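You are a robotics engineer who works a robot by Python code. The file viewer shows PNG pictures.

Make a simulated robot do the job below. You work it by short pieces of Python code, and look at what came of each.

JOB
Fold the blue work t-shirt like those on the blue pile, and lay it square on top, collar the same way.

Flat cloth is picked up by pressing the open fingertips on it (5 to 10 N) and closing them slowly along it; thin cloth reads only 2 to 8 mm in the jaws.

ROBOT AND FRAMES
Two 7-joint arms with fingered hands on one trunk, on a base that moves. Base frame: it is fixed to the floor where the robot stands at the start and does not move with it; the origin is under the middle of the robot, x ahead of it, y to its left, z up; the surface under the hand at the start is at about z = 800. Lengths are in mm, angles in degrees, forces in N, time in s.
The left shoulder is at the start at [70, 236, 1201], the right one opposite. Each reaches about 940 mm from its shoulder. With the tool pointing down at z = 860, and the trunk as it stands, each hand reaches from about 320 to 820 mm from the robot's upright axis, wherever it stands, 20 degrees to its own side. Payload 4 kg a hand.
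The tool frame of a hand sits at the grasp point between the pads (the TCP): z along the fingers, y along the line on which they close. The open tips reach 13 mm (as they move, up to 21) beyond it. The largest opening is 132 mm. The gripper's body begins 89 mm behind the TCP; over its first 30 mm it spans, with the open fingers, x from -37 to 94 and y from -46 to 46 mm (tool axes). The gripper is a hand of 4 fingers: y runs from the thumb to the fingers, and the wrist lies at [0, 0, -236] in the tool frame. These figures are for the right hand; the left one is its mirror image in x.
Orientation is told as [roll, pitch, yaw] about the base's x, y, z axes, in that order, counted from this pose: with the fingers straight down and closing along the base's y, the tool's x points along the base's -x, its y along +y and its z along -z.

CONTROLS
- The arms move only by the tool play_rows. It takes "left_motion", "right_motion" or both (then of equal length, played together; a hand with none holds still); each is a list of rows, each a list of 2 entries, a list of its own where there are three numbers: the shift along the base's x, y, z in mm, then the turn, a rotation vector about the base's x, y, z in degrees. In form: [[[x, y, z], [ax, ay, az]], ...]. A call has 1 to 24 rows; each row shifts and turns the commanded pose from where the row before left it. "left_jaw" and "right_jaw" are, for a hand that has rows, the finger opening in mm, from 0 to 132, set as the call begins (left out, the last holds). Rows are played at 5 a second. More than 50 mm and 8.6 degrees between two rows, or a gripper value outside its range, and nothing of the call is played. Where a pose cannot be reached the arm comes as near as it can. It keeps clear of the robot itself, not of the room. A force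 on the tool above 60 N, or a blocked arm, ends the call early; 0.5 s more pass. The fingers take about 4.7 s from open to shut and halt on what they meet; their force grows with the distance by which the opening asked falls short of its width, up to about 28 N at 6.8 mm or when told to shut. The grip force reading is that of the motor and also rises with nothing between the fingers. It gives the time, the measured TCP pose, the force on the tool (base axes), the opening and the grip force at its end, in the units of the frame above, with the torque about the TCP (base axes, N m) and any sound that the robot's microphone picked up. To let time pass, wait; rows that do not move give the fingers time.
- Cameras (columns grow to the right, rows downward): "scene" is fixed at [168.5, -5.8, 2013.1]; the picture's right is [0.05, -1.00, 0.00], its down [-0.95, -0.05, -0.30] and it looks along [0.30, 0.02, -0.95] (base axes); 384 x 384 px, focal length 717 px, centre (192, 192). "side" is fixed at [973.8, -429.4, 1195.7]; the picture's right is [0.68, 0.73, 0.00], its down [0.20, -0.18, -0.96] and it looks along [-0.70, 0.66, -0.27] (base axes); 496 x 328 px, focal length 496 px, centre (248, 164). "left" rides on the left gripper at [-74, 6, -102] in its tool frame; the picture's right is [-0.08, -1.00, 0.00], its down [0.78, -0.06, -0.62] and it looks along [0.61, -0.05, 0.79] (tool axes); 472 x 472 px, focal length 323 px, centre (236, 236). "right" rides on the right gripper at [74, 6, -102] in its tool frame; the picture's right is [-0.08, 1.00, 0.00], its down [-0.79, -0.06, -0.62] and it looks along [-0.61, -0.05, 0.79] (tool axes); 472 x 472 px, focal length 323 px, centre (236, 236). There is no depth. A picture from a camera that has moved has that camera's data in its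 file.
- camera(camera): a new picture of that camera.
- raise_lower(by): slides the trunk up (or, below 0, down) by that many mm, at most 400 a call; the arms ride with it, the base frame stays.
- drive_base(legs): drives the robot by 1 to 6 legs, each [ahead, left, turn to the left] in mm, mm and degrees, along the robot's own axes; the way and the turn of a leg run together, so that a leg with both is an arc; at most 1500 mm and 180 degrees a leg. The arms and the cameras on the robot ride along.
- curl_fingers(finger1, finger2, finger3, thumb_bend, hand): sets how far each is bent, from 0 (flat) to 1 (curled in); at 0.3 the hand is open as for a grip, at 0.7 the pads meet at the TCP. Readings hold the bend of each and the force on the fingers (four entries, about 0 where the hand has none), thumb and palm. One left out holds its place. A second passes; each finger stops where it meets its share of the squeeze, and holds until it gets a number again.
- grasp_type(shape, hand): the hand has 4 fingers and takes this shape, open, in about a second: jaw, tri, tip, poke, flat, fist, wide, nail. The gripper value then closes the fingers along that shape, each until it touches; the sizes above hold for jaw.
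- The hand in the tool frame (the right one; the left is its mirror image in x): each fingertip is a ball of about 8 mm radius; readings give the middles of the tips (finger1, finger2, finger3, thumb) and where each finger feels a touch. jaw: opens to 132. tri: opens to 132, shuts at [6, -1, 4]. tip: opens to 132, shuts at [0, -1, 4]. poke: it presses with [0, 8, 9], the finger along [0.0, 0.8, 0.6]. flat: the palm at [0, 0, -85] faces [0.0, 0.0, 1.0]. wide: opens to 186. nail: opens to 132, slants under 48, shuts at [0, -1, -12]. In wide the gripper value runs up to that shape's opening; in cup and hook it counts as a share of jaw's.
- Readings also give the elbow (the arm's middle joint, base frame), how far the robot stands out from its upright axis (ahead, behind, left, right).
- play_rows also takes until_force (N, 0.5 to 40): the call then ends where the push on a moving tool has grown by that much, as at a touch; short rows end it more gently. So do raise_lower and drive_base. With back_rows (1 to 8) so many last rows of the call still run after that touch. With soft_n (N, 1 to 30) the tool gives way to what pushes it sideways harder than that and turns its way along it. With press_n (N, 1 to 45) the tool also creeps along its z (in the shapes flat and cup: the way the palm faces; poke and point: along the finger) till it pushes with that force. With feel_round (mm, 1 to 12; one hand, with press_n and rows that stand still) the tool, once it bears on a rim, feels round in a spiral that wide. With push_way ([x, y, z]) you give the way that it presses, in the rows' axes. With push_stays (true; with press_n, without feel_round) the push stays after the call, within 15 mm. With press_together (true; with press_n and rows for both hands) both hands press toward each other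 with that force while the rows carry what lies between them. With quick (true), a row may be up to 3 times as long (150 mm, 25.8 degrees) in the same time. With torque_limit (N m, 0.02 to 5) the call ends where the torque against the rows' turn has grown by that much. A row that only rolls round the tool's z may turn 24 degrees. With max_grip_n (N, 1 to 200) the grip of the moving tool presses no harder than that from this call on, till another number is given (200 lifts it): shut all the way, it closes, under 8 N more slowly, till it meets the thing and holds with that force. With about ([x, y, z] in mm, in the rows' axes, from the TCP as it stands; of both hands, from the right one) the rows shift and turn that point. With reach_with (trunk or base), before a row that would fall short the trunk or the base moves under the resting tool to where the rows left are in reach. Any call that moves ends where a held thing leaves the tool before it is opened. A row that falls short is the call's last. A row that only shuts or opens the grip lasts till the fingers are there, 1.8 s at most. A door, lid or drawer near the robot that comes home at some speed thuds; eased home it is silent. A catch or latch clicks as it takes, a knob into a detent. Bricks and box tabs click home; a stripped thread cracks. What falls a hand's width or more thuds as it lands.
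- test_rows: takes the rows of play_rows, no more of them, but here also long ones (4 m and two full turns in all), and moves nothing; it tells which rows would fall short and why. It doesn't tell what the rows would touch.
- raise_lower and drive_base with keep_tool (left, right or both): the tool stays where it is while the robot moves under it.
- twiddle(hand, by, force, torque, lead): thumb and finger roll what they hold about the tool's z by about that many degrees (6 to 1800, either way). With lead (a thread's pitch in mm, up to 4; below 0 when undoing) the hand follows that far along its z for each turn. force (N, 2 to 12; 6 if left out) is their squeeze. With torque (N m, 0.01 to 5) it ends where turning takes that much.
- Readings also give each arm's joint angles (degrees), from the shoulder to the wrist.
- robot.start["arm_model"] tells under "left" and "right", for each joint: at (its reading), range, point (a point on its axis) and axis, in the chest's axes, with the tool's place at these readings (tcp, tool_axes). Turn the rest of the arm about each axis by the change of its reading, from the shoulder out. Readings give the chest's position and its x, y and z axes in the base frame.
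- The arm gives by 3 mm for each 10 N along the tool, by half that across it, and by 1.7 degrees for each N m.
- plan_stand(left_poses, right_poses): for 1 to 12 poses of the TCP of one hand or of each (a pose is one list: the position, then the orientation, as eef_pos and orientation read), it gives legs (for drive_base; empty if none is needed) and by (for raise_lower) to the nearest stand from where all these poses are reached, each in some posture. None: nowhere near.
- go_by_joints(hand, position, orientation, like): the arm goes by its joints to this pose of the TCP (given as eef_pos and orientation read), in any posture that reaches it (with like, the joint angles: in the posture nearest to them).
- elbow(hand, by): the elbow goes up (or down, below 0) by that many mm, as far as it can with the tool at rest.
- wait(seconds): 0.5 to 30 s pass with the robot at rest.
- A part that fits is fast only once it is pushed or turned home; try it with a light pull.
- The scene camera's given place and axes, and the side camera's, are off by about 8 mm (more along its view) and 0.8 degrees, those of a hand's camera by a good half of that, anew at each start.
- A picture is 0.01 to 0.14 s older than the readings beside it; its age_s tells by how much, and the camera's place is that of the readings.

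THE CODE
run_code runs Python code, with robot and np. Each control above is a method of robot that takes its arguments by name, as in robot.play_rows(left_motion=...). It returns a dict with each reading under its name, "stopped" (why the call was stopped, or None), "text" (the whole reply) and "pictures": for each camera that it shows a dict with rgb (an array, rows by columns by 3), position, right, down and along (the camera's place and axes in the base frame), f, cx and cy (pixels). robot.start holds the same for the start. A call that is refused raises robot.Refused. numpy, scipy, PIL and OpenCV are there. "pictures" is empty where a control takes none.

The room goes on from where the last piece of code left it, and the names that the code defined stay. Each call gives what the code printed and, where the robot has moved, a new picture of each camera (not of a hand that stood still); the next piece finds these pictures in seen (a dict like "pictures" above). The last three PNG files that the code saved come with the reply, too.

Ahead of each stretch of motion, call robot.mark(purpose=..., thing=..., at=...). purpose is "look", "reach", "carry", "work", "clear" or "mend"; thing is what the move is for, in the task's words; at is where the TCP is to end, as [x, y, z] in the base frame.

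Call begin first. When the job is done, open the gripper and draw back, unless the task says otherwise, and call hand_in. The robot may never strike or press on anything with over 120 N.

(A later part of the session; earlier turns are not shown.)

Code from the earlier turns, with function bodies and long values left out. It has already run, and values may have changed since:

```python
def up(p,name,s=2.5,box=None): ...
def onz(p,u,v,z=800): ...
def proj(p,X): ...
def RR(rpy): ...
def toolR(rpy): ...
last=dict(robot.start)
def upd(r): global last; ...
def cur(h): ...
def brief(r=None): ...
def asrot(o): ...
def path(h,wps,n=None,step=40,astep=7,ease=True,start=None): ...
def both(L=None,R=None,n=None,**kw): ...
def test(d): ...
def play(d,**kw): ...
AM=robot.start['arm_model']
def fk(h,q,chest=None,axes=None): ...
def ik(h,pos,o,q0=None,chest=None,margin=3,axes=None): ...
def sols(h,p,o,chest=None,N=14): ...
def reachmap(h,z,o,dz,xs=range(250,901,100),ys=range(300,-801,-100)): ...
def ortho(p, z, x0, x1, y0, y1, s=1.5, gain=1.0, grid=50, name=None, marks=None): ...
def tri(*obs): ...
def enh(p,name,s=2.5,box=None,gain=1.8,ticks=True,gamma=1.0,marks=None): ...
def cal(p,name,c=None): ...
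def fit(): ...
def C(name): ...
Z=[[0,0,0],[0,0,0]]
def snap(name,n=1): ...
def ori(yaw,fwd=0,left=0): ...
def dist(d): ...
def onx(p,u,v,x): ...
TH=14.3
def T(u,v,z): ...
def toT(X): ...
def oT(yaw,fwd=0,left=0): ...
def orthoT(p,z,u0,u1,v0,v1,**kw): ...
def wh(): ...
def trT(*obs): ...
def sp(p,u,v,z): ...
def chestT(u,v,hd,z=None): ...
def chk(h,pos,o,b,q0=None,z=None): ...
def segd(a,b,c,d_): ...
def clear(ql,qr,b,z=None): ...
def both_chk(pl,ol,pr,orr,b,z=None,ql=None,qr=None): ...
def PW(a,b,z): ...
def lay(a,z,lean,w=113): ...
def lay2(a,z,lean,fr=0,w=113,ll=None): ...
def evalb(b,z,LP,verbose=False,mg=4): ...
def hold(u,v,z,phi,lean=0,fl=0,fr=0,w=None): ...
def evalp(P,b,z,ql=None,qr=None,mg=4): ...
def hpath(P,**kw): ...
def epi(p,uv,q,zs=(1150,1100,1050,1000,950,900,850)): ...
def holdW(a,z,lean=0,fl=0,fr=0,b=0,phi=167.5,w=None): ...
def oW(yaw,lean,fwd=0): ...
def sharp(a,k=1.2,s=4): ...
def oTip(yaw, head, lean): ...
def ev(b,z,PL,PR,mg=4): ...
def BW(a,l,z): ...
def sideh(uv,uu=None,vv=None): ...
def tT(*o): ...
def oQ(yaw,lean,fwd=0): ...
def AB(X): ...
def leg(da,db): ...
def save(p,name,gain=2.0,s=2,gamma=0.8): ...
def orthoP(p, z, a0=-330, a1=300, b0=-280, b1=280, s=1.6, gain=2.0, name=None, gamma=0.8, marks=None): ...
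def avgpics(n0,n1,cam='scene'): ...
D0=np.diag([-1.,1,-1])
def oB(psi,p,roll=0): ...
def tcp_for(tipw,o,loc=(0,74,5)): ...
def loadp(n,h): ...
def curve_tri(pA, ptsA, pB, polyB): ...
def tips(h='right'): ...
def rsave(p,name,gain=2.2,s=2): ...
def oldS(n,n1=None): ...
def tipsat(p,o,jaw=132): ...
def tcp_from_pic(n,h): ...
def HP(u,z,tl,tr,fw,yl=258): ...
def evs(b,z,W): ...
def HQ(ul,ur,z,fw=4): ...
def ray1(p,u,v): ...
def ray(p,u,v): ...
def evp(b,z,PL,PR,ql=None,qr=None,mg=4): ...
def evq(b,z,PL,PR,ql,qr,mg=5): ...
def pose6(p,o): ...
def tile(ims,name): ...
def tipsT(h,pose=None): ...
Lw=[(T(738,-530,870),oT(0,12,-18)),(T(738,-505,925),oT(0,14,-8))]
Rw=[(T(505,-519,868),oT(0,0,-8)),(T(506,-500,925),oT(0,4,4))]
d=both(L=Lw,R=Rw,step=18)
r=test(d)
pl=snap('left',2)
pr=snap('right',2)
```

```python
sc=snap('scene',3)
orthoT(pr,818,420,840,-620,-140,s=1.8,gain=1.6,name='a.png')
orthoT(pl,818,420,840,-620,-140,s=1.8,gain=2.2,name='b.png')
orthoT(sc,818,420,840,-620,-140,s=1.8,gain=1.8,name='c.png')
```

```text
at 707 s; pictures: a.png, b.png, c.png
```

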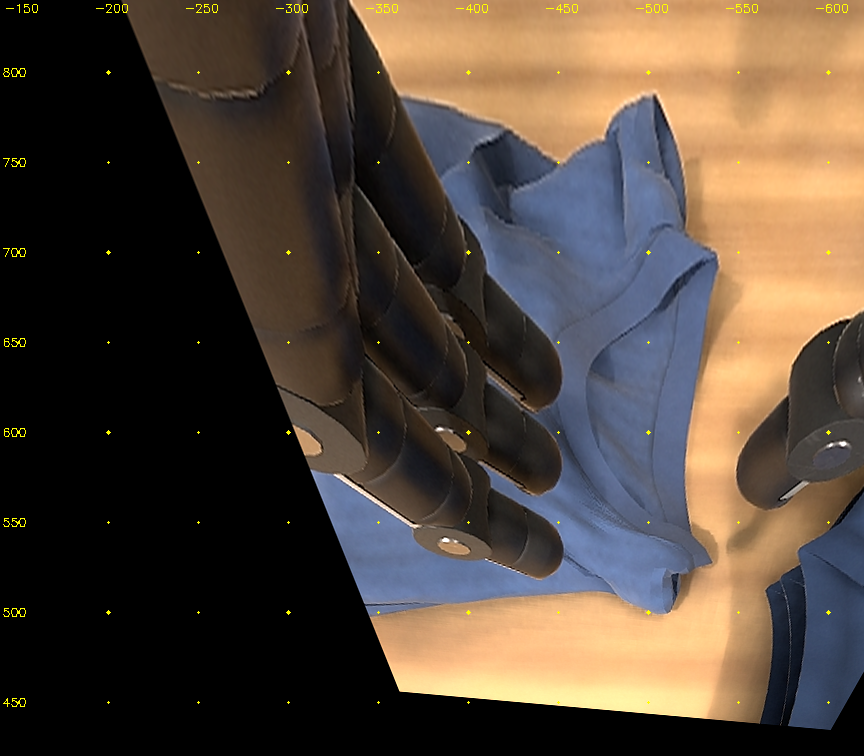

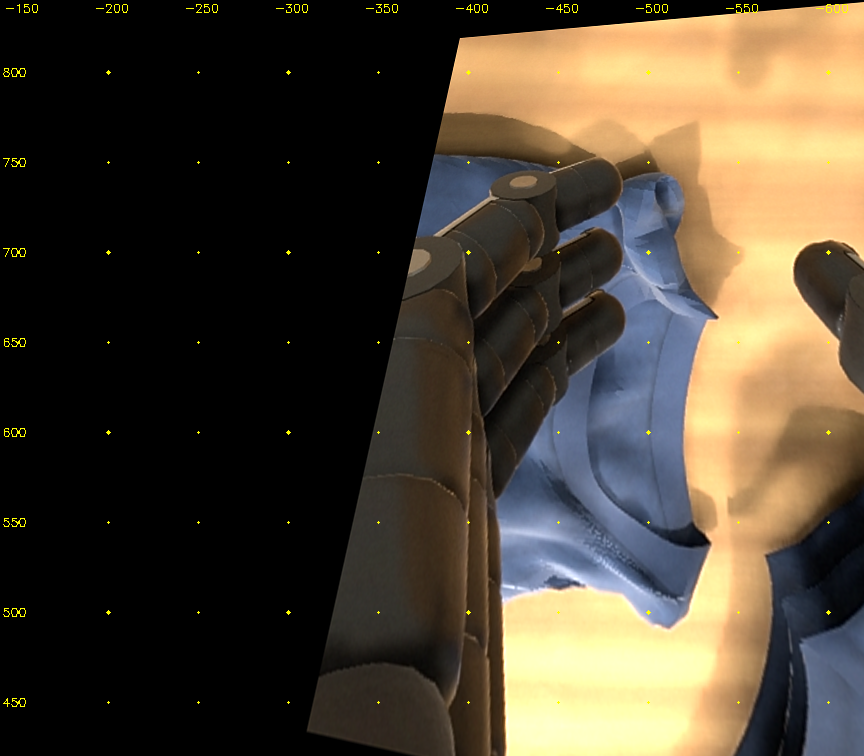

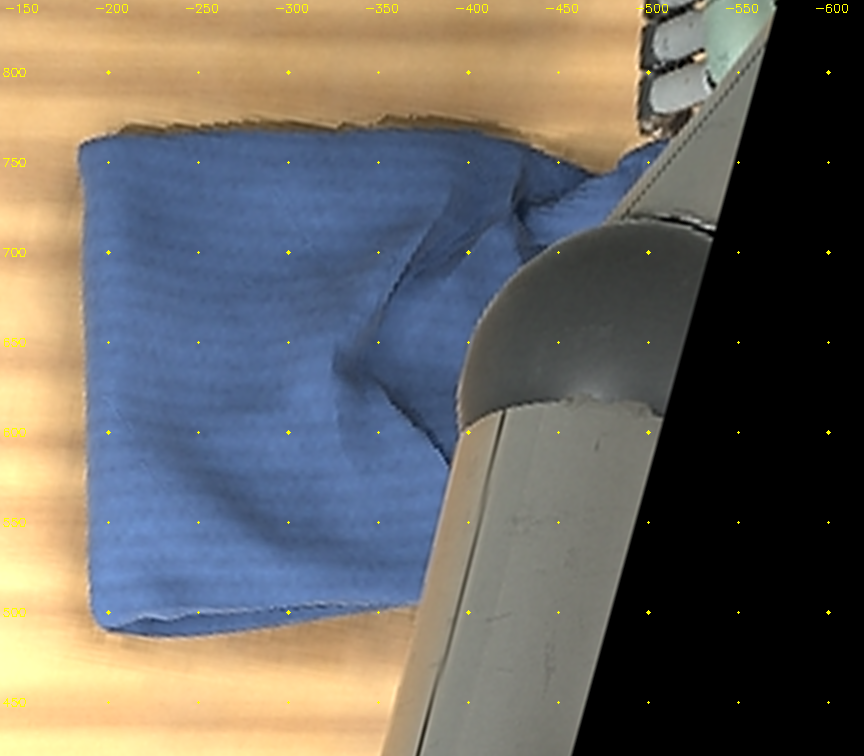

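```python
print({k:v for k,v in last.items() if k not in('text',) and ('stand' in k or 'robot' in k or 'place' in k)})
print(last['text'][-900:])
def hp(mid,phi,z,half=110,trail=8,out=8,fL=0,fR=0,apart=0):
    th=np.radians(91+phi); hv=np.array([np.cos(th),np.sin(th)]); nv=np.array([-hv[1],hv[0]])
    pl_=np.array(mid)-half*nv; pr_=np.array(mid)+half*nv
    ll=-trail*hv+np.array([fL,-apart]); lr=-trail*hv+np.array([fR,apart])
    return (T(*pl_,z),oT(phi+1,*ll)),(T(*pr_,z),oT(phi+1,*lr))
def turnpath(P,R,Lh,phis):
    o=[]
    for f in phis:
        th=np.radians(91+f); hv=np.array([np.cos(th),np.sin(th)]); nv=np.array([-hv[1],hv[0]])
        o.append(np.array(P)-R*nv+Lh*hv)
    return o
phis=[0,20,40,60,80,100,120,140,166]
P_=(562,-290);R_=65
mids=turnpath(P_,R_,165,phis)
PLs=[];PRs=[]
a_,b_=hp((627,-208),0,825,trail=0,fL=12,fR=2,apart=4); PLs.append(a_);PRs.append(b_)
for f,m in zip(phis,mids):
    w=f/166
    a_,b_=hp(m,f,925,trail=5,fL=12*(1-w)-5*w,fR=2*(1-w)+10*w,apart=6); PLs.append(a_);PRs.append(b_)
for b in [(-10,-110,-12.5),(-30,-130,-12.5)]:
    for z in [1317,1250]:
        evp(b,z,PLs,PRs)
```

```text
{'robot x, y, heading': [134.9, -433.6, 13.9], 'stands out': [790.0, 290.0, 300.0, 400.0]}
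188.1, 1304.9]
right_eef_pos: [614.3, -360.0, 924.1]
right_orientation: [3.9, -3.7, 13.9]
right_contact_force: [-0.6, 0.2, -1.6]
right_moment: [-0.02, -0.12, 0.0]
right_opening: 48.1
right_finger_force: 0.1
right_shape: jaw
right_bend: [0.56, 0.55, 0.56, 0.55]
right_finger forces: [0.1, 0.0, 0.1, 0.1, 0.0, 0.0]
right_fingertips: [[22.7, 32.4, 5.3], [-0.7, 32.7, 5.5], [-23.7, 31.4, 4.9], [-0.3, -34.6, 2.6]]
right_joint angles: [93.7, 20.2, -109.4, 104.3, -67.4, -4.5, 83.2]
right_elbow: [605.1, -652.9, 1328.9]
left joints allow a turn about the tool's z of: [70.0, -360.0]
right joints allow a turn about the tool's z of: [90.0, -270.0]
trunk travel left (down, up): [-797.0, 143.0]
robot x, y, heading: [134.9, -433.6, 13.9]
stands out: [790.0, 290.0, 300.0, 400.0]
chest position: [137.2, -433.1, 1317.5]
chest axes: [[0.9699, 0.2433, -0.0045], [-0.2433, 0.9699, 0.0007], [0.0045, 0.0004, 1.0]]
(-10, -110, -12.5) 1317
  [ 737. -206.  825.] [ 517. -210.  825.] L [  76.  -13. -143.   15.  -44.   31. -112.] 10.0 R [  85.    3. -118.   74.  -57.    3.   59.] 0.0 96
  [ 734. -122.  925.] [ 514. -126.  925.] L [  93.   17. -121.   58.  -49.   14. -118.] 0.0 R [  93.   -7. -111.   73.  -68.    8.   69.] 0.0 150
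  [666. -73. 925.] [ 461. -152.  925.] L [  95.   32. -116.   83.  -52.    1.  -94.] 0.0 R [  96.    1. -113.   94.  -65.    1.   60.] 0.0 216
  [586. -51. 925.] [ 420. -195.  925.] L [  95.   41. -114.  102.  -56.   -8.  -67.] 0.0 R [ 100.    9. -116.  110.  -61.   -6.   45.] 0.0 220
  [503. -57. 925.] [ 396. -249.  925.] L [  94.   43. -112.  117.  -62.  -15.  -35.] 0.0 R [ 102.   19. -122.  120.  -56.  -11.   23.] 0.0 220
  [426. -91. 925.] [ 392. -309.  925.] L [  92.   34. -111.  126.  -68.  -19.    2.] 0.0 R [ 106.   29. -128.  124.  -50.  -13.   -6.] 0.0 220
  [ 367. -150.  925.] [ 409. -366.  925.] L [  90.   20. -107.  125.  -74.  -18.   38.] 0.0 R [ 109.   38. -133.  122.  -44.  -10.  -38.] 0.0 220
  [ 330. -225.  925.] [ 444. -414.  925.] L [  88.    5. -103.  115.  -78.  -13.   63.] 0.0 R [ 111.   41. -138.  114.  -39.   -3.  -67.] 0.0 220
  [ 322. -308.  925.] [ 493. -447.  925.] L [  85.   -7. -100.   97.  -80.   -7.   77.] 0.0 R [ 112.   38. -142.  102.  -34.    7.  -92.] 0.0 215
  [ 354. -411.  925.] [ 569. -461.  925.] L [ 82. -19. -96.  66. -80.  -2.  84.] 15.9 R [ 108.   29. -143.   83.  -31.   20. -119.] 0.0 149
(-10, -110, -12.5) 1250
  [ 737. -206.  825.] [ 517. -210.  825.] L [  85.  -10. -137.   24.  -51.   30. -115.] 0.0 R [  91.    6. -114.   81.  -62.    5.   62.] 0.0 102
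  [ 734. -122.  925.] [ 514. -126.  925.] L [ 103.   17. -127.   64.  -49.   20. -112.] 0.0 R [ 100.   -6. -107.   77.  -73.   12.   70.] 0.0 147
  [666. -73. 925.] [ 461. -152.  925.] L [ 106.   32. -123.   87.  -53.    8.  -89.] 0.0 R [ 102.    3. -107.   97.  -70.    6.   61.] 0.0 212
  [586. -51. 925.] [ 420. -195.  925.] L [ 108.   40. -120.  106.  -57.   -0.  -62.] 0.0 R [ 105.   12. -109.  113.  -67.    0.   47.] 0.0 220
  [503. -57. 925.] [ 396. -249.  925.] L [ 109.   42. -118.  122.  -61.   -6.  -29.] 0.0 R [ 107.   22. -113.  124.  -64.   -4.   26.] 0.0 220
  [426. -91. 925.] [ 392. -309.  925.] L [ 108.   33. -114.  131.  -66.   -8.    8.] 0.0 R [ 109.   34. -117.  128.  -60.   -6.   -3.] 0.0 220
  [ 367. -150.  925.] [ 409. -366.  925.] L [ 106.   19. -109.  131.  -69.   -6.   43.] 0.0 R [ 111.   44. -122.  126.  -57.   -4.  -36.] 0.0 220
  [ 330. -225.  925.] [ 444. -414.  925.] L [ 103.    5. -104.  121.  -72.   -1.   69.] 0.0 R [ 113.   48. -125.  117.  -53.    1.  -67.] 0.0 220
  [ 322. -308.  925.] [ 493. -447.  925.] L [ 100.   -7. -101.  102.  -74.    5.   83.] 0.0 R [ 113.   45. -129.  105.  -49.    9.  -94.] 0.0 219
  [ 354. -411.  925.] [ 569. -461.  925.] L [ 93. -19. -97.  70. -80.   9.  89.] 13.7 R [ 112.   34. -134.   86.  -43.   21. -123.] 0.0 153
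(-30, -130, -12.5) 1317
  [ 737. -206.  825.] [ 517. -210.  825.] L [  76.  -10. -143.   15.  -42.   32. -113.] 16.2 R [  84.   -2. -119.   66.  -56.    7.   58.] 0.0 90
  [ 734. -122.  925.] [ 514. -126.  925.] L [  94.   16. -125.   53.  -47.   18. -120.] 0.0 R [  93.  -13. -113.   64.  -68.   12.   66.] 0.0 137
  [666. -73. 925.] [ 461. -152.  925.] L [  96.   32. -119.   79.  -50.    5.  -97.] 0.0 R [  97.   -4. -114.   87.  -64.    4.   58.] 0.0 215
  [586. -51. 925.] [ 420. -195.  925.] L [  97.   42. -117.   99.  -54.   -5.  -71.] 0.0 R [ 100.    5. -117.  104.  -59.   -3.   44.] 0.0 220
  [503. -57. 925.] [ 396. -249.  925.] L [  96.   45. -115.  115.  -59.  -13.  -40.] 0.0 R [ 104.   14. -122.  115.  -54.   -8.   24.] 0.0 220
  [426. -91. 925.] [ 392. -309.  925.] L [  94.   38. -113.  124.  -65.  -18.   -4.] 0.0 R [ 107.   24. -129.  120.  -48.  -11.   -4.] 0.0 220
  [ 367. -150.  925.] [ 409. -366.  925.] L [  92.   24. -109.  125.  -71.  -17.   33.] 0.0 R [ 110.   32. -135.  119.  -41.   -8.  -34.] 0.0 220
  [ 330. -225.  925.] [ 444. -414.  925.] L [  89.    9. -105.  116.  -76.  -12.   60.] 0.0 R [ 112.   35. -141.  111.  -35.   -1.  -63.] 0.0 220
  [ 322. -308.  925.] [ 493. -447.  925.] L [  87.   -3. -101.   99.  -78.   -6.   75.] 0.0 R [ 112.   33. -143.   99.  -32.    9.  -88.] 0.0 215
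  [ 354. -411.  925.] [ 569. -461.  925.] L [ 84. -19. -98.  63. -80.   2.  82.] 2.4 R [ 107.   25. -143.   80.  -30.   22. -117.] 0.0 132
(-30, -130, -12.5) 1250
  [ 737. -206.  825.] [ 517. -210.  825.] L [  83.  -11. -143.   17.  -48.   37. -115.] 2.3 R [  91.    1. -115.   73.  -62.    8.   61.] 0.0 86
  [ 734. -122.  925.] [ 514. -126.  925.] L [ 103.   17. -130.   59.  -47.   23. -114.] 0.1 R [ 100.  -11. -109.   68.  -72.   15.   67.] 0.0 135
  [666. -73. 925.] [ 461. -152.  925.] L [ 107.   32. -125.   83.  -51.   11.  -92.] 0.0 R [ 103.   -2. -108.   91.  -69.    8.   59.] 0.0 209
  [586. -51. 925.] [ 420. -195.  925.] L [ 109.   42. -123.  103.  -55.    2.  -66.] 0.0 R [ 106.    7. -110.  108.  -65.    2.   46.] 0.0 220
  [503. -57. 925.] [ 396. -249.  925.] L [ 110.   44. -120.  119.  -60.   -4.  -34.] 0.0 R [ 108.   18. -114.  119.  -62.   -2.   26.] 0.0 220
  [426. -91. 925.] [ 392. -309.  925.] L [ 109.   37. -117.  129.  -64.   -7.    2.] 0.0 R [ 111.   29. -119.  124.  -58.   -5.   -2.] 0.0 220
  [ 367. -150.  925.] [ 409. -366.  925.] L [ 107.   23. -112.  131.  -67.   -6.   38.] 0.0 R [ 113.   38. -124.  122.  -54.   -3.  -33.] 0.0 220
  [ 330. -225.  925.] [ 444. -414.  925.] L [ 104.    9. -106.  122.  -70.   -0.   65.] 0.0 R [ 115.   41. -128.  114.  -49.    3.  -64.] 0.0 220
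  [ 322. -308.  925.] [ 493. -447.  925.] L [ 101.   -3. -103.  104.  -73.    6.   81.] 0.0 R [ 115.   39. -133.  102.  -45.   11.  -90.] 0.0 219
  [ 354. -411.  925.] [ 569. -461.  925.] L [  95.  -19. -100.   68.  -79.   13.   87.] 0.0 R [ 113.   27. -139.   83.  -38.   24. -118.] 0.0 134
at 707 s; pictures: none, as the robot has not moved
```

```python
def baseT():
    x,y,h=last['robot x, y, heading']; t=toT(np.array([x,y,0.])); return (round(t[0],1),round(t[1],1),round(h-TH,1))
def legto(u,v,hd):
    b=baseT(); turn=hd-b[2]; a=np.radians(b[2]+turn/2)
    d=np.array([u-b[0],v-b[1]]); k=1 if abs(turn)<1e-6 else np.radians(turn/2)/np.sin(np.radians(turn/2))
    return [float(k*(d[0]*np.cos(a)+d[1]*np.sin(a))),float(k*(-d[0]*np.sin(a)+d[1]*np.cos(a))),float(turn)]
print(baseT(),legto(25,-145,-10))
P_=(568,-270);R_=75
def poses_turn(phis,z=925):
    PLs=[];PRs=[]
    for f,m in zip(phis,turnpath(P_,R_,170,phis)):
        w=f/166
        a_,b_=hp(m,f,z,trail=5,fL=12*(1-w)-3*w,fR=2*(1-w)+10*w,apart=7); PLs.append(a_);PRs.append(b_)
    return PLs,PRs
a_,b_=hp((627,-208),0,825,trail=0,fL=10,fR=2,apart=5)
A1,B1=poses_turn([0,25,50,75,105])
ql,qr=evp((25,-145,-10),1300,[a_]+A1,[b_]+B1)
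A2,B2=poses_turn([105,125,145,166])
ql,qr=evp((-30,-315,-12.5),1300,A2,B2,ql,qr)
m=toT(PW(-98,5,0))[:2]; m2=toT(PW(-163,5,0))[:2]
e0=turnpath(P_,R_,170,[166])[0]; bs=np.array([-30,-315])+m-e0; print(bs)
a1,b1=hp(m,166.5,975,trail=5,fL=-3,fR=10,apart=7); a2,b2=hp(m2,166.5,875,trail=5,fL=-3,fR=10,apart=7)
evp((*bs,-12.5),1300,[a1,a2],[b1,b2],ql,qr);
```

```text
(np.float64(23.6), np.float64(-453.5), -0.4) [-26.597013265256344, 307.7170424248899, -9.6]
(25, -145, -10) 1300
  [ 737. -206.  825.] [ 517. -210.  825.] L [  82.   -3. -125.   36.  -52.   16. -119.] 0.0 R [  85.    7. -115.   85.  -59.   -2.   67.] 0.0 138
  [750. -97. 925.] [ 530. -101.  925.] L [  96.   25. -119.   69.  -50.   11. -120.] 0.0 R [  94.  -10. -108.   74.  -71.    7.   75.] 0.0 161
  [660. -36. 925.] [ 462. -133.  925.] L [  98.   43. -116.   96.  -53.   -1.  -92.] 0.0 R [  97.   -2. -109.   99.  -67.   -2.   65.] 0.0 219
  [552. -19. 925.] [ 414. -190.  925.] L [  98.   53. -115.  118.  -58.  -12.  -57.] 0.0 R [ 100.    8. -113.  118.  -64.  -10.   47.] 0.0 220
  [448. -49. 925.] [ 395. -263.  925.] L [  97.   47. -115.  135.  -65.  -21.  -11.] 0.0 R [ 103.   21. -119.  130.  -59.  -16.   17.] 0.0 220
  [ 354. -139.  925.] [ 414. -351.  925.] L [  95.   19. -111.  138.  -73.  -20.   52.] 0.0 R [ 106.   40. -126.  131.  -51.  -15.  -33.] 0.0 220
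(-30, -315, -12.5) 1300
  [ 354. -139.  925.] [ 414. -351.  925.] L [ 71.  68. -86. 140. -80. -20.   8.] 15.6 R [ 101.    7. -115.  110.  -55.   -9.  -18.] 0.0 217
  [ 322. -220.  925.] [ 451. -398.  925.] L [  86.   45. -102.  140.  -80.  -18.   53.] 14.9 R [ 104.   13. -121.  107.  -48.   -5.  -46.] 0.0 211
  [ 320. -307.  925.] [ 502. -431.  925.] L [  88.   27. -102.  133.  -80.  -13.   83.] 0.0 R [ 106.   14. -126.   99.  -41.    3.  -73.] 0.0 219
  [ 349. -394.  925.] [ 564. -444.  925.] L [ 87.  15. -98. 113. -80.  -5.  97.] 0.0 R [ 106.    8. -133.   84.  -35.   14.  -98.] 0.0 166
[ -96.  -715.9]
(np.float64(-95.96356157049422), np.float64(-715.9274979639973), -12.5) 1300
  [ 283. -796.  975.] [ 498. -844.  975.] L [ 94.  15. -97. 116. -80.   2. 101.] 0.0 R [ 112.    9. -131.   87.  -38.   17.  -97.] 0.0 170
  [ 269. -859.  875.] [ 484. -907.  875.] L [  85.    3. -105.  100.  -73.   -7.   97.] 0.0 R [ 102.   14. -137.   85.  -30.   11. -104.] 0.0 165
at 707 s; pictures: none, as the robot has not moved
```

```python
robot.mark(purpose='reach',thing='blue work t-shirt (fold-end corners)',at=T(737,-206,825).tolist())
r=upd(robot.drive_base(legs=[legto(25,-145,-10)])); brief(r); print(baseT(), toT(cur('left')[0]), toT(cur('right')[0]))
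pl=snap('left',2);pr=snap('right',2)
save(pl,'a.png',gain=2.0);save(pr,'b.png',gain=1.6)
```

```text
t 709.2 stopped None
  left [773.7, -127.9, 925.5] [-8.3, -13.8, 5.7] F [0.2, 0.2, 0.4] open 47.7 grip 0.1 J [90.7, -9.4, -121.8, 40.4, -53.0, 16.7, -120.3]
  right [543.1, -142.3, 924.3] [3.8, -3.7, 4.5] F [-0.5, 0.3, -1.4] open 48.1 grip 0.0 J [93.7, 20.2, -109.3, 104.3, -67.4, -4.5, 83.2]
(np.float64(18.8), np.float64(-147.8), -9.7) [ 718.1 -315.   925.5] [ 491.1 -272.   924.3]
at 709 s; pictures: scene, right, left, side, a.png, b.png
```

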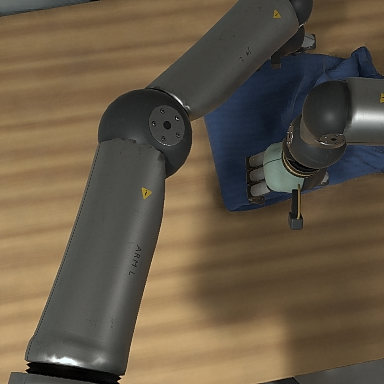

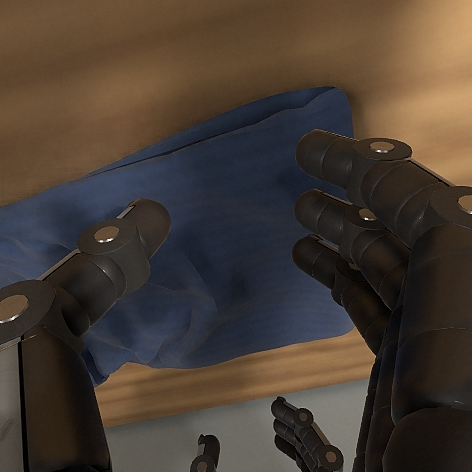

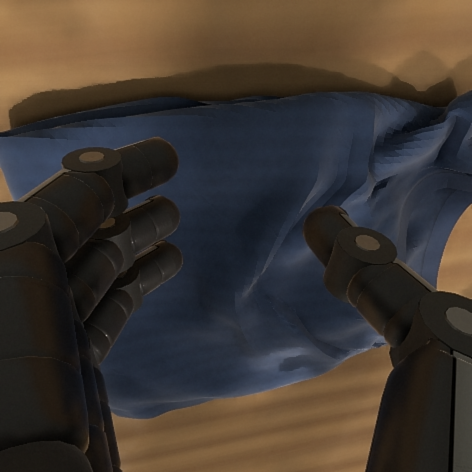

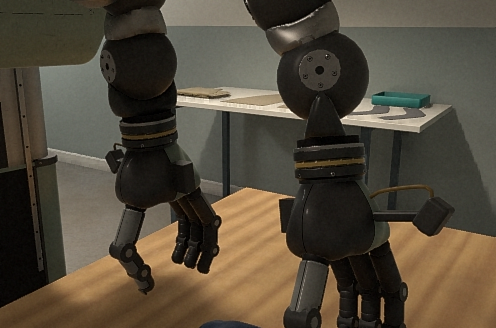

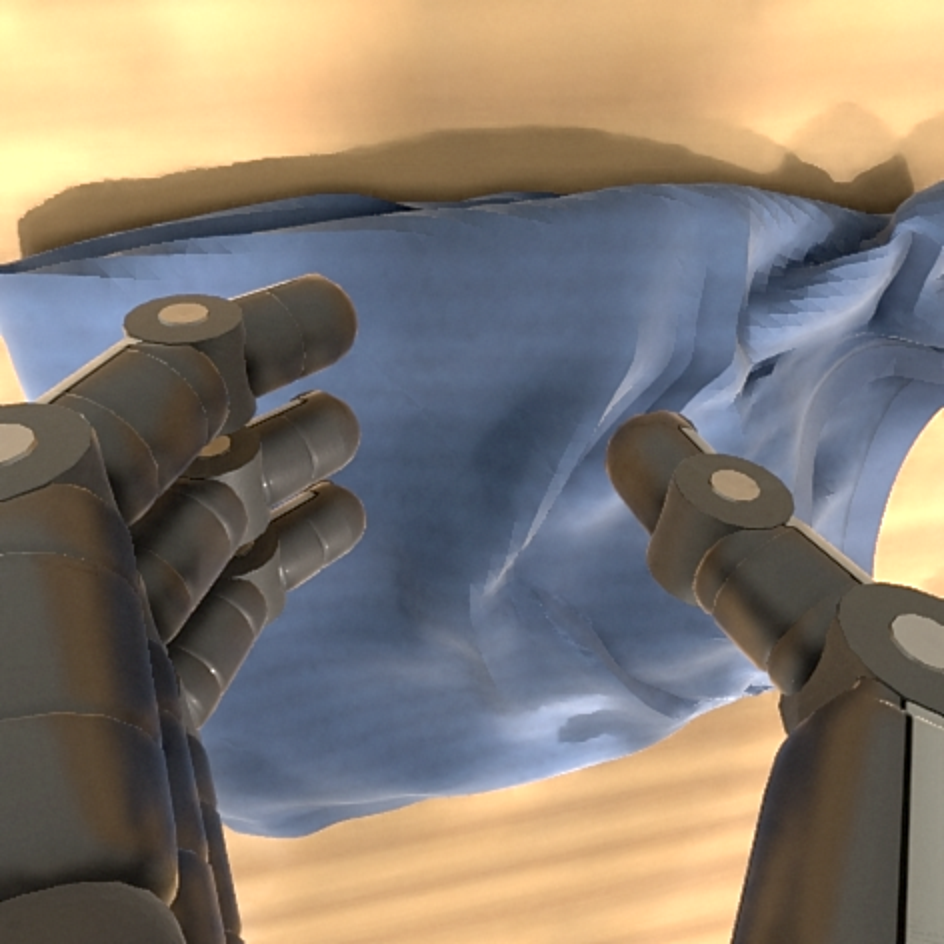

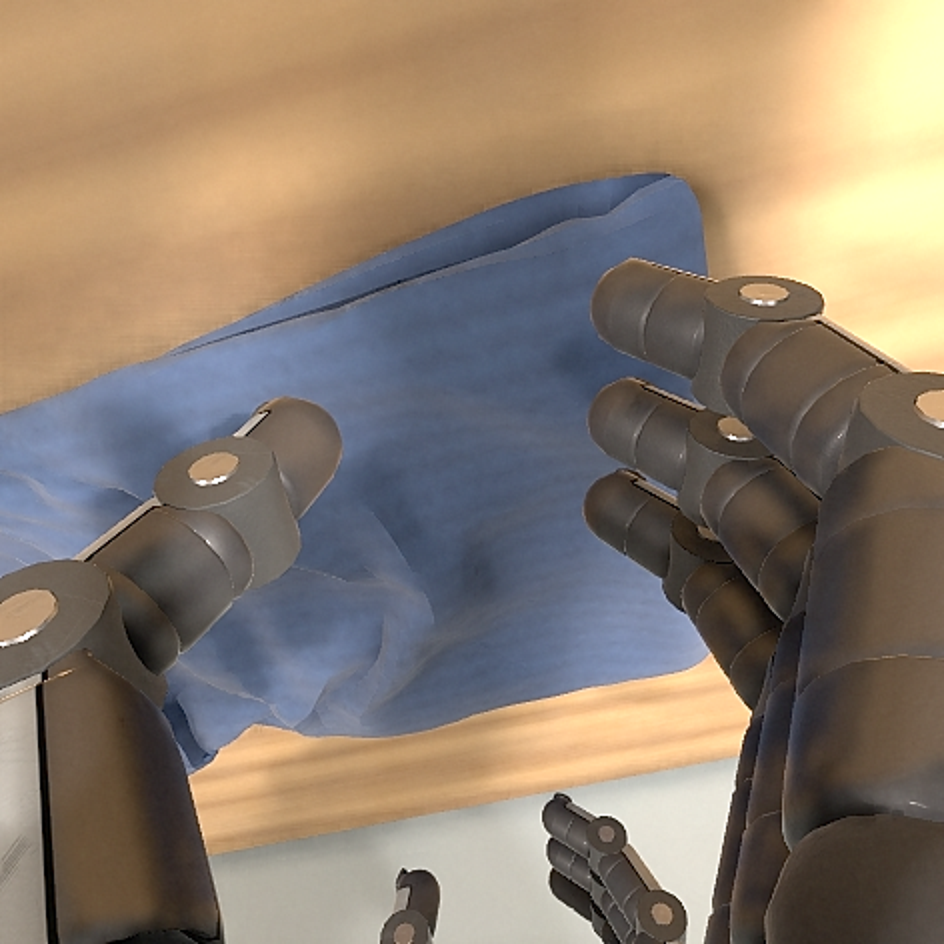

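```python
a=orthoT(pr,818,420,840,-620,-140,s=1.8,gain=1.9,name='a.png')
b=orthoT(pl,818,420,840,-620,-140,s=1.8,gain=2.2,name='b.png')
for z in [815,825,835,845,855]:
    print(z, toT(onz(pl,243,297,z)).round(0), toT(onz(pr,215,308,z)).round(0))
print(toT(sc['position']))
```

```text
815 [ 600. -327.  815.] [ 680. -332.  815.]
825 [ 607. -326.  825.] [ 667. -329.  825.]
835 [ 615. -325.  835.] [ 654. -325.  835.]
845 [ 622. -323.  845.] [ 641. -321.  845.]
855 [ 630. -322.  855.] [ 628. -318.  855.]
[ 160.3  -48.4 2017.1]
at 709 s; pictures: a.png, b.png
```

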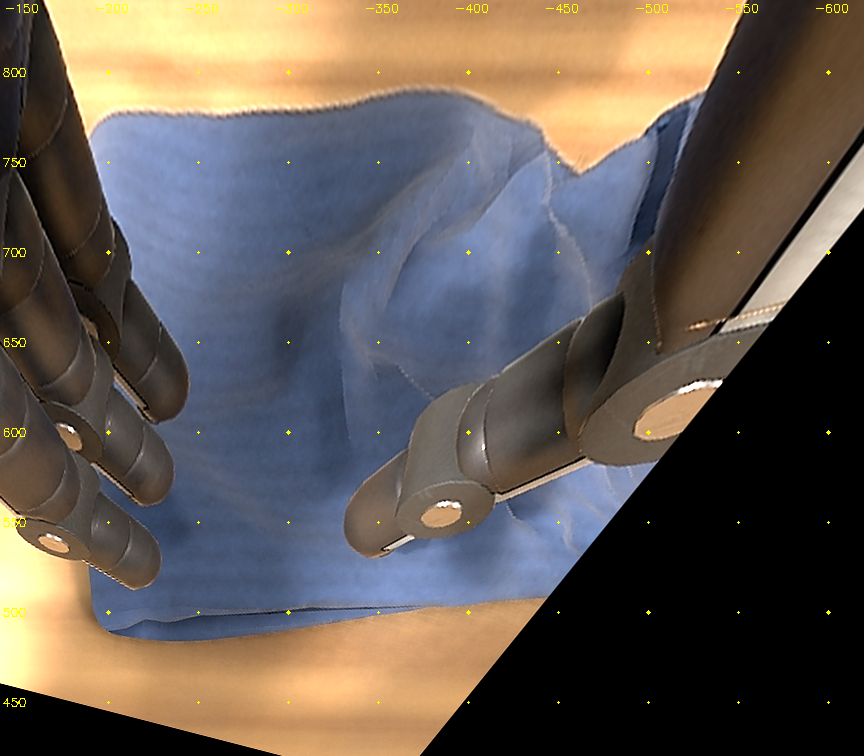

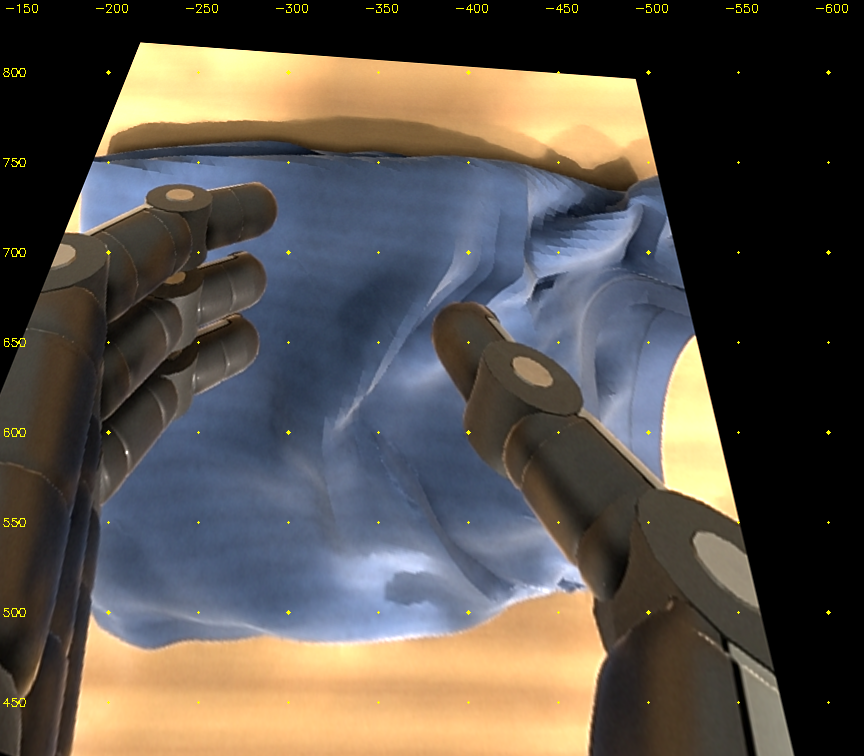

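```python
oLg=oT(1.3,6,-10); oRg=oT(1.3,2,-3)
Lw=[(T(731,-235,900),oT(-1,8,-10)),(T(733,-207,846),oLg)]
Rw=[(T(513,-225,897),oT(-1,2,-2)),(T(519,-212,846),oRg)]
d=both(L=Lw,R=Rw,step=25)
r=test(d)
if 'short' not in r['text']:
    play(d,left_jaw=52,right_jaw=52)
print(tipsT('left'),tipsT('right'))
pl=snap('left',2);pr=snap('right',2)
save(pl,'a.png',gain=2.0);save(pr,'b.png',gain=1.6)
```

```text
every row is in reach
left fingertips at the last pose, as now bent (base frame): [[776.0, 16.0, 838.0], [754.0, 10.0, 836.0], [732.0, 3.0, 833.0], [771.0, -53.0, 848.0]]
right fingertips at the last pose, as now bent (base frame): [[525.0, -54.0, 839.0], [547.0, -47.0, 839.0], [569.0, -41.0, 840.0], [565.0, -111.0, 845.0]]
t 711.9 stopped None
  left [762.0, -19.4, 846.7] [-10.1, -5.9, 16.0] F [0.1, 0.0, 0.5] open 51.1 grip 0.1 J [82.9, -0.9, -123.5, 35.3, -50.5, 22.4, -120.7]
  right [555.6, -78.0, 845.8] [-2.9, -1.8, 15.7] F [-0.4, 0.1, -1.7] open 51.5 grip 0.0 J [86.3, 1.1, -115.0, 80.8, -66.7, -2.7, 69.7]
[[756.0, -174.0, 838.0], [734.0, -175.0, 836.0], [711.0, -176.0, 834.0], [734.0, -242.0, 849.0]] [[495.0, -181.0, 838.0], [518.0, -179.0, 839.0], [542.0, -178.0, 840.0], [521.0, -248.0, 845.0]]
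at 712 s; pictures: scene, right, left, side, a.png, b.png
```

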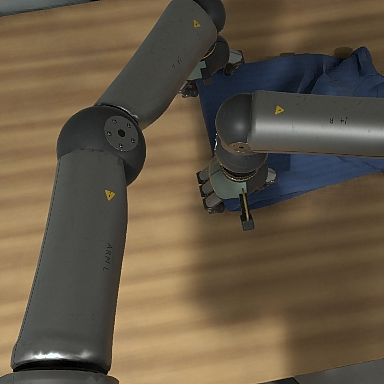

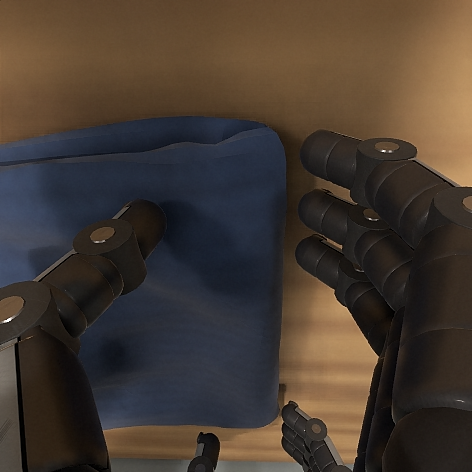

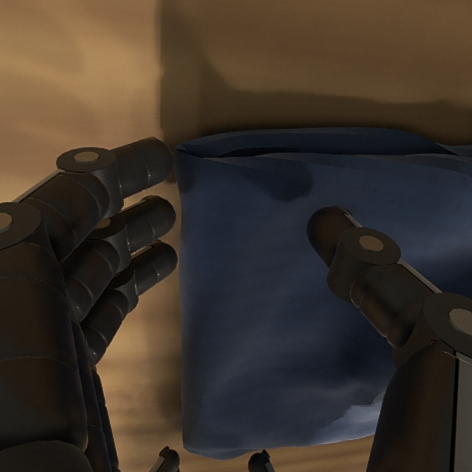

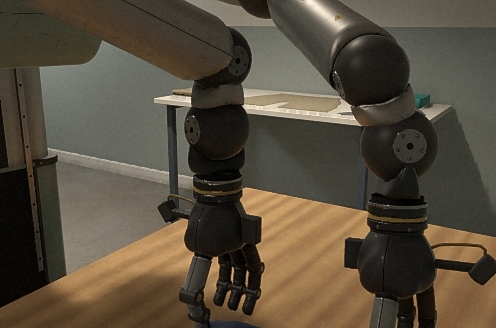

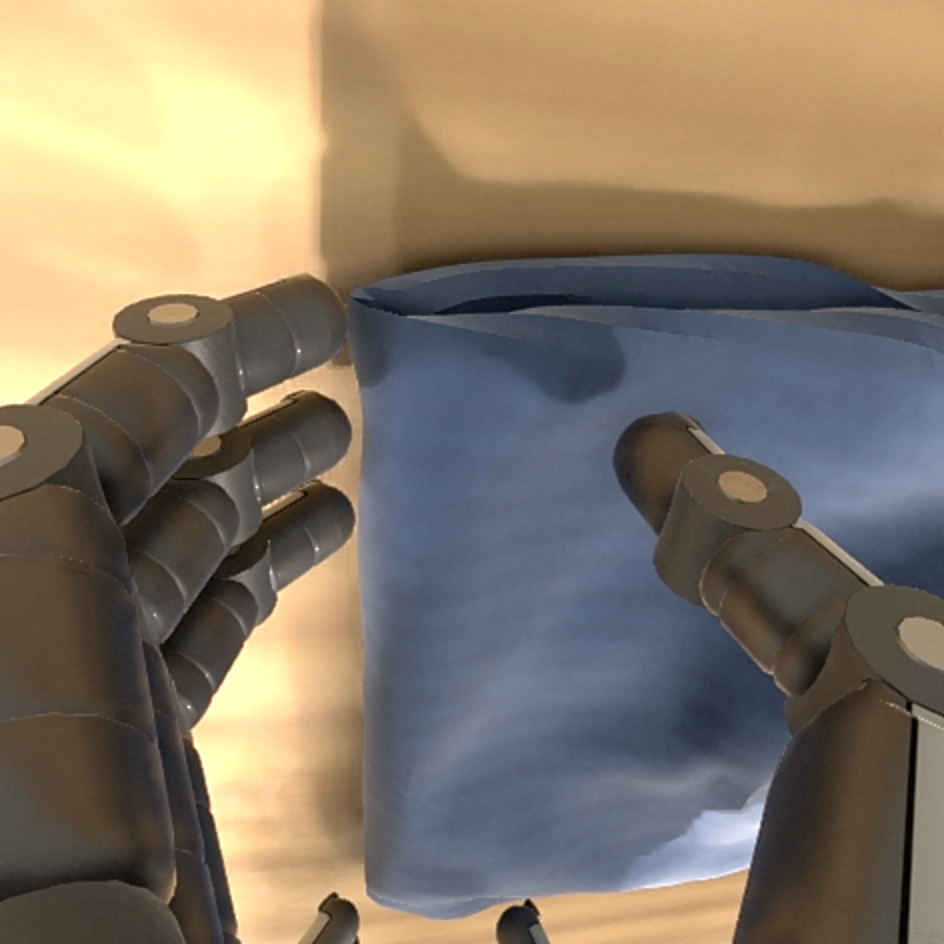

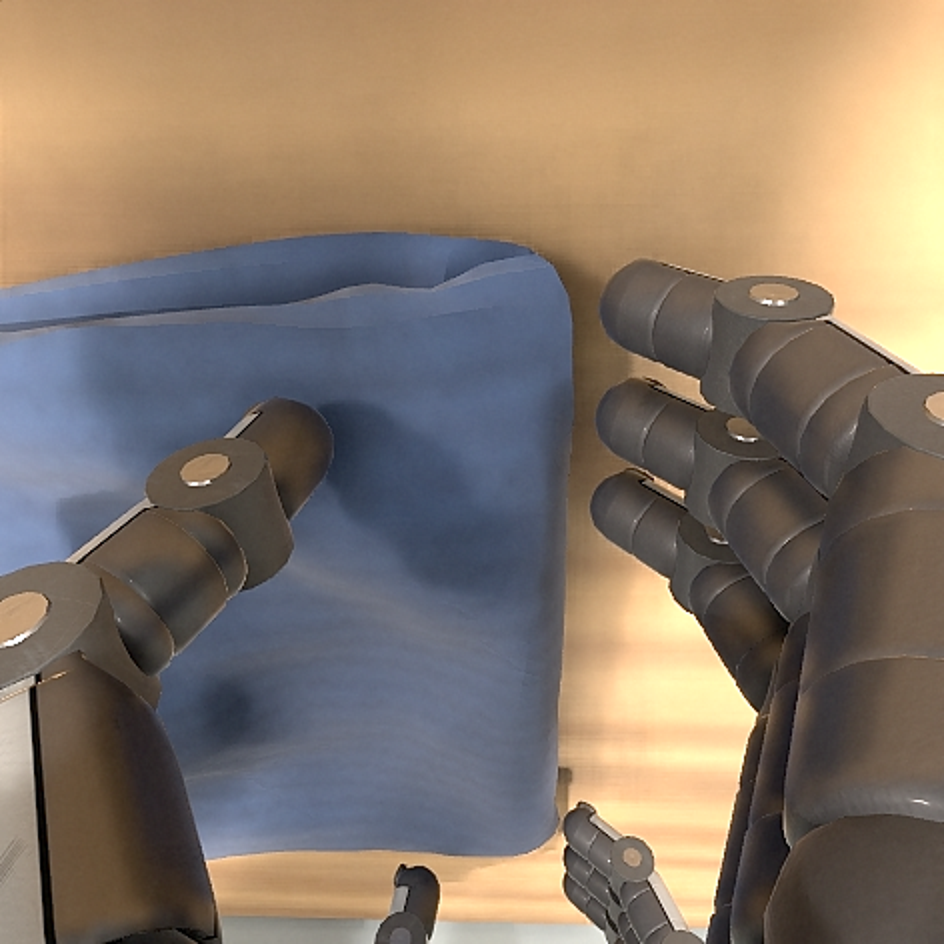

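```python
for z in [808,815,822,830]:
    print(z,'L corner',toT(onz(pl,176,148,z)).round(0),'L edge',toT(onz(pl,181,260,z)).round(0),'L top side',toT(onz(pl,310,165,z)).round(0),'| R corner',toT(onz(pr,278,130,z)).round(0),'R edge',toT(onz(pr,284,230,z)).round(0),'R top side',toT(onz(pr,150,152,z)).round(0), '| far corner from R',toT(onz(pr,277,420,z)).round(0),'near from L',toT(onz(pl,186,446,z)).round(0))
```

```text
808 L corner [ 749. -186.  808.] L edge [ 687. -188.  808.] L top side [ 743. -251.  808.] | R corner [ 495. -193.  808.] R edge [ 550. -189.  808.] R top side [ 503. -251.  808.] | far corner from R [ 800. -186.  808.] near from L [ 481. -193.  808.]
815 L corner [ 751. -186.  815.] L edge [ 692. -188.  815.] L top side [ 745. -248.  815.] | R corner [ 493. -194.  815.] R edge [ 544. -189.  815.] R top side [ 500. -248.  815.] | far corner from R [ 781. -187.  815.] near from L [ 496. -193.  815.]
822 L corner [ 753. -186.  822.] L edge [ 697. -188.  822.] L top side [ 748. -245.  822.] | R corner [ 490. -194.  822.] R edge [ 539. -190.  822.] R top side [ 497. -246.  822.] | far corner from R [ 763. -188.  822.] near from L [ 512. -192.  822.]
830 L corner [ 756. -185.  830.] L edge [ 703. -187.  830.] L top side [ 751. -241.  830.] | R corner [ 487. -195.  830.] R edge [ 532. -191.  830.] R top side [ 493. -243.  830.] | far corner from R [ 742. -189.  830.] near from L [ 529. -191.  830.]
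at 712 s; pictures: none, as the robot has not moved
```

```python
d=both(L=[(T(728,-207,828),oLg)],R=[(T(519,-212,826),oRg)],step=8)
r=play(d)
rows=[[[0,0,-3],[0,0,0]]]*2+[Z]*3
r=play({'left_motion':rows,'right_motion':rows},press_n=4)
print(tipsT('left'),tipsT('right'), last['left_finger forces'], last['right_finger forces'])
```

```text
t 713.5 stopped None
  left [756.5, -20.9, 827.5] [-10.1, -5.9, 16.0] F [0.3, 0.1, 0.3] open 51.1 grip 0.0 J [81.1, -1.2, -123.9, 34.8, -49.1, 21.5, -120.5]
  right [555.5, -77.0, 827.0] [-2.9, -1.8, 15.7] F [-0.9, 0.2, -1.1] open 51.5 grip 0.1 J [85.2, 0.0, -117.3, 78.8, -64.3, -2.6, 69.2]
t 715.0 stopped None
  left [756.6, -20.7, 820.4] [-9.9, -5.7, 16.0] F [0.1, 0.4, 5.5] open 51.1 grip 0.0 J [79.7, -3.1, -125.7, 30.8, -48.6, 23.8, -120.9]
  right [555.2, -77.0, 816.5] [-2.9, -1.8, 15.8] F [-0.4, 0.4, 3.8] open 52.1 grip 0.1 J [84.0, -0.6, -117.8, 77.2, -63.6, -2.9, 68.3]
[[751.0, -174.0, 812.0], [728.0, -175.0, 810.0], [705.0, -176.0, 807.0], [729.0, -242.0, 822.0]] [[495.0, -180.0, 809.0], [518.0, -178.0, 810.0], [541.0, -177.0, 810.0], [520.0, -248.0, 815.0]] [0.0, 0.0, 5.2, 0.1, 0.0, 0.0] [2.5, 0.0, 0.1, 0.0, 0.0, 0.0]
at 715 s; pictures: scene, right, left, side
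```

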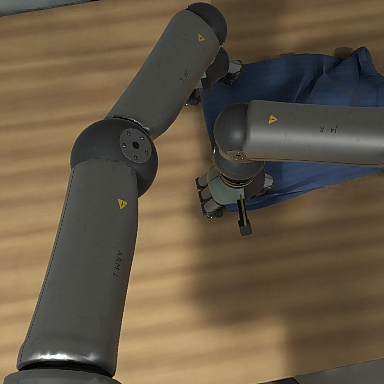

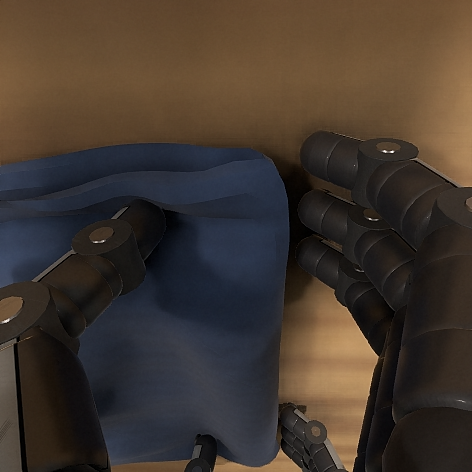

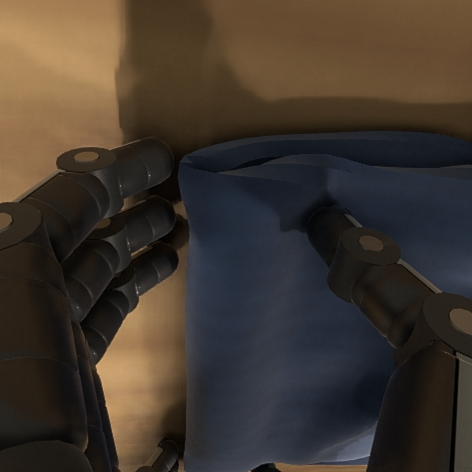

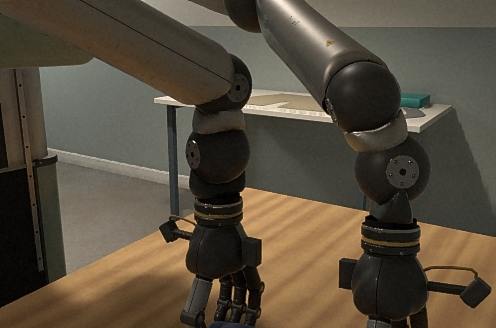

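```python
r=play({'left_motion':[Z]*11,'right_motion':[Z]*11},press_n=4,left_jaw=0,right_jaw=0)
print(tipsT('left'),tipsT('right'), last['left_finger forces'], last['right_finger forces'])
pl=snap('left',2);pr=snap('right',2)
save(pl,'a.png',gain=2.2);save(pr,'b.png',gain=1.8)
```

```text
t 720.6 stopped None
  left [757.0, -22.7, 816.9] [-10.3, -5.8, 15.9] F [-0.6, 0.0, 3.8] open 0.0 grip 28.2 J [79.2, -3.3, -125.9, 30.3, -47.9, 23.9, -121.0]
  right [556.5, -77.3, 815.8] [-3.3, -2.3, 15.8] F [-0.5, 0.8, 4.0] open 8.0 grip 27.9 J [84.0, -0.6, -118.0, 77.3, -63.6, -3.6, 68.5]
[[750.0, -221.0, 824.0], [729.0, -200.0, 809.0], [706.0, -207.0, 811.0], [728.0, -220.0, 816.0]] [[497.0, -217.0, 813.0], [521.0, -213.0, 811.0], [544.0, -215.0, 813.0], [521.0, -234.0, 816.0]] [0.1, 0.0, 0.0, 0.0, 0.1, 0.0] [0.0, 0.0, 0.0, 0.0, 0.0, 0.0]
at 721 s; pictures: scene, right, left, side, a.png, b.png
```

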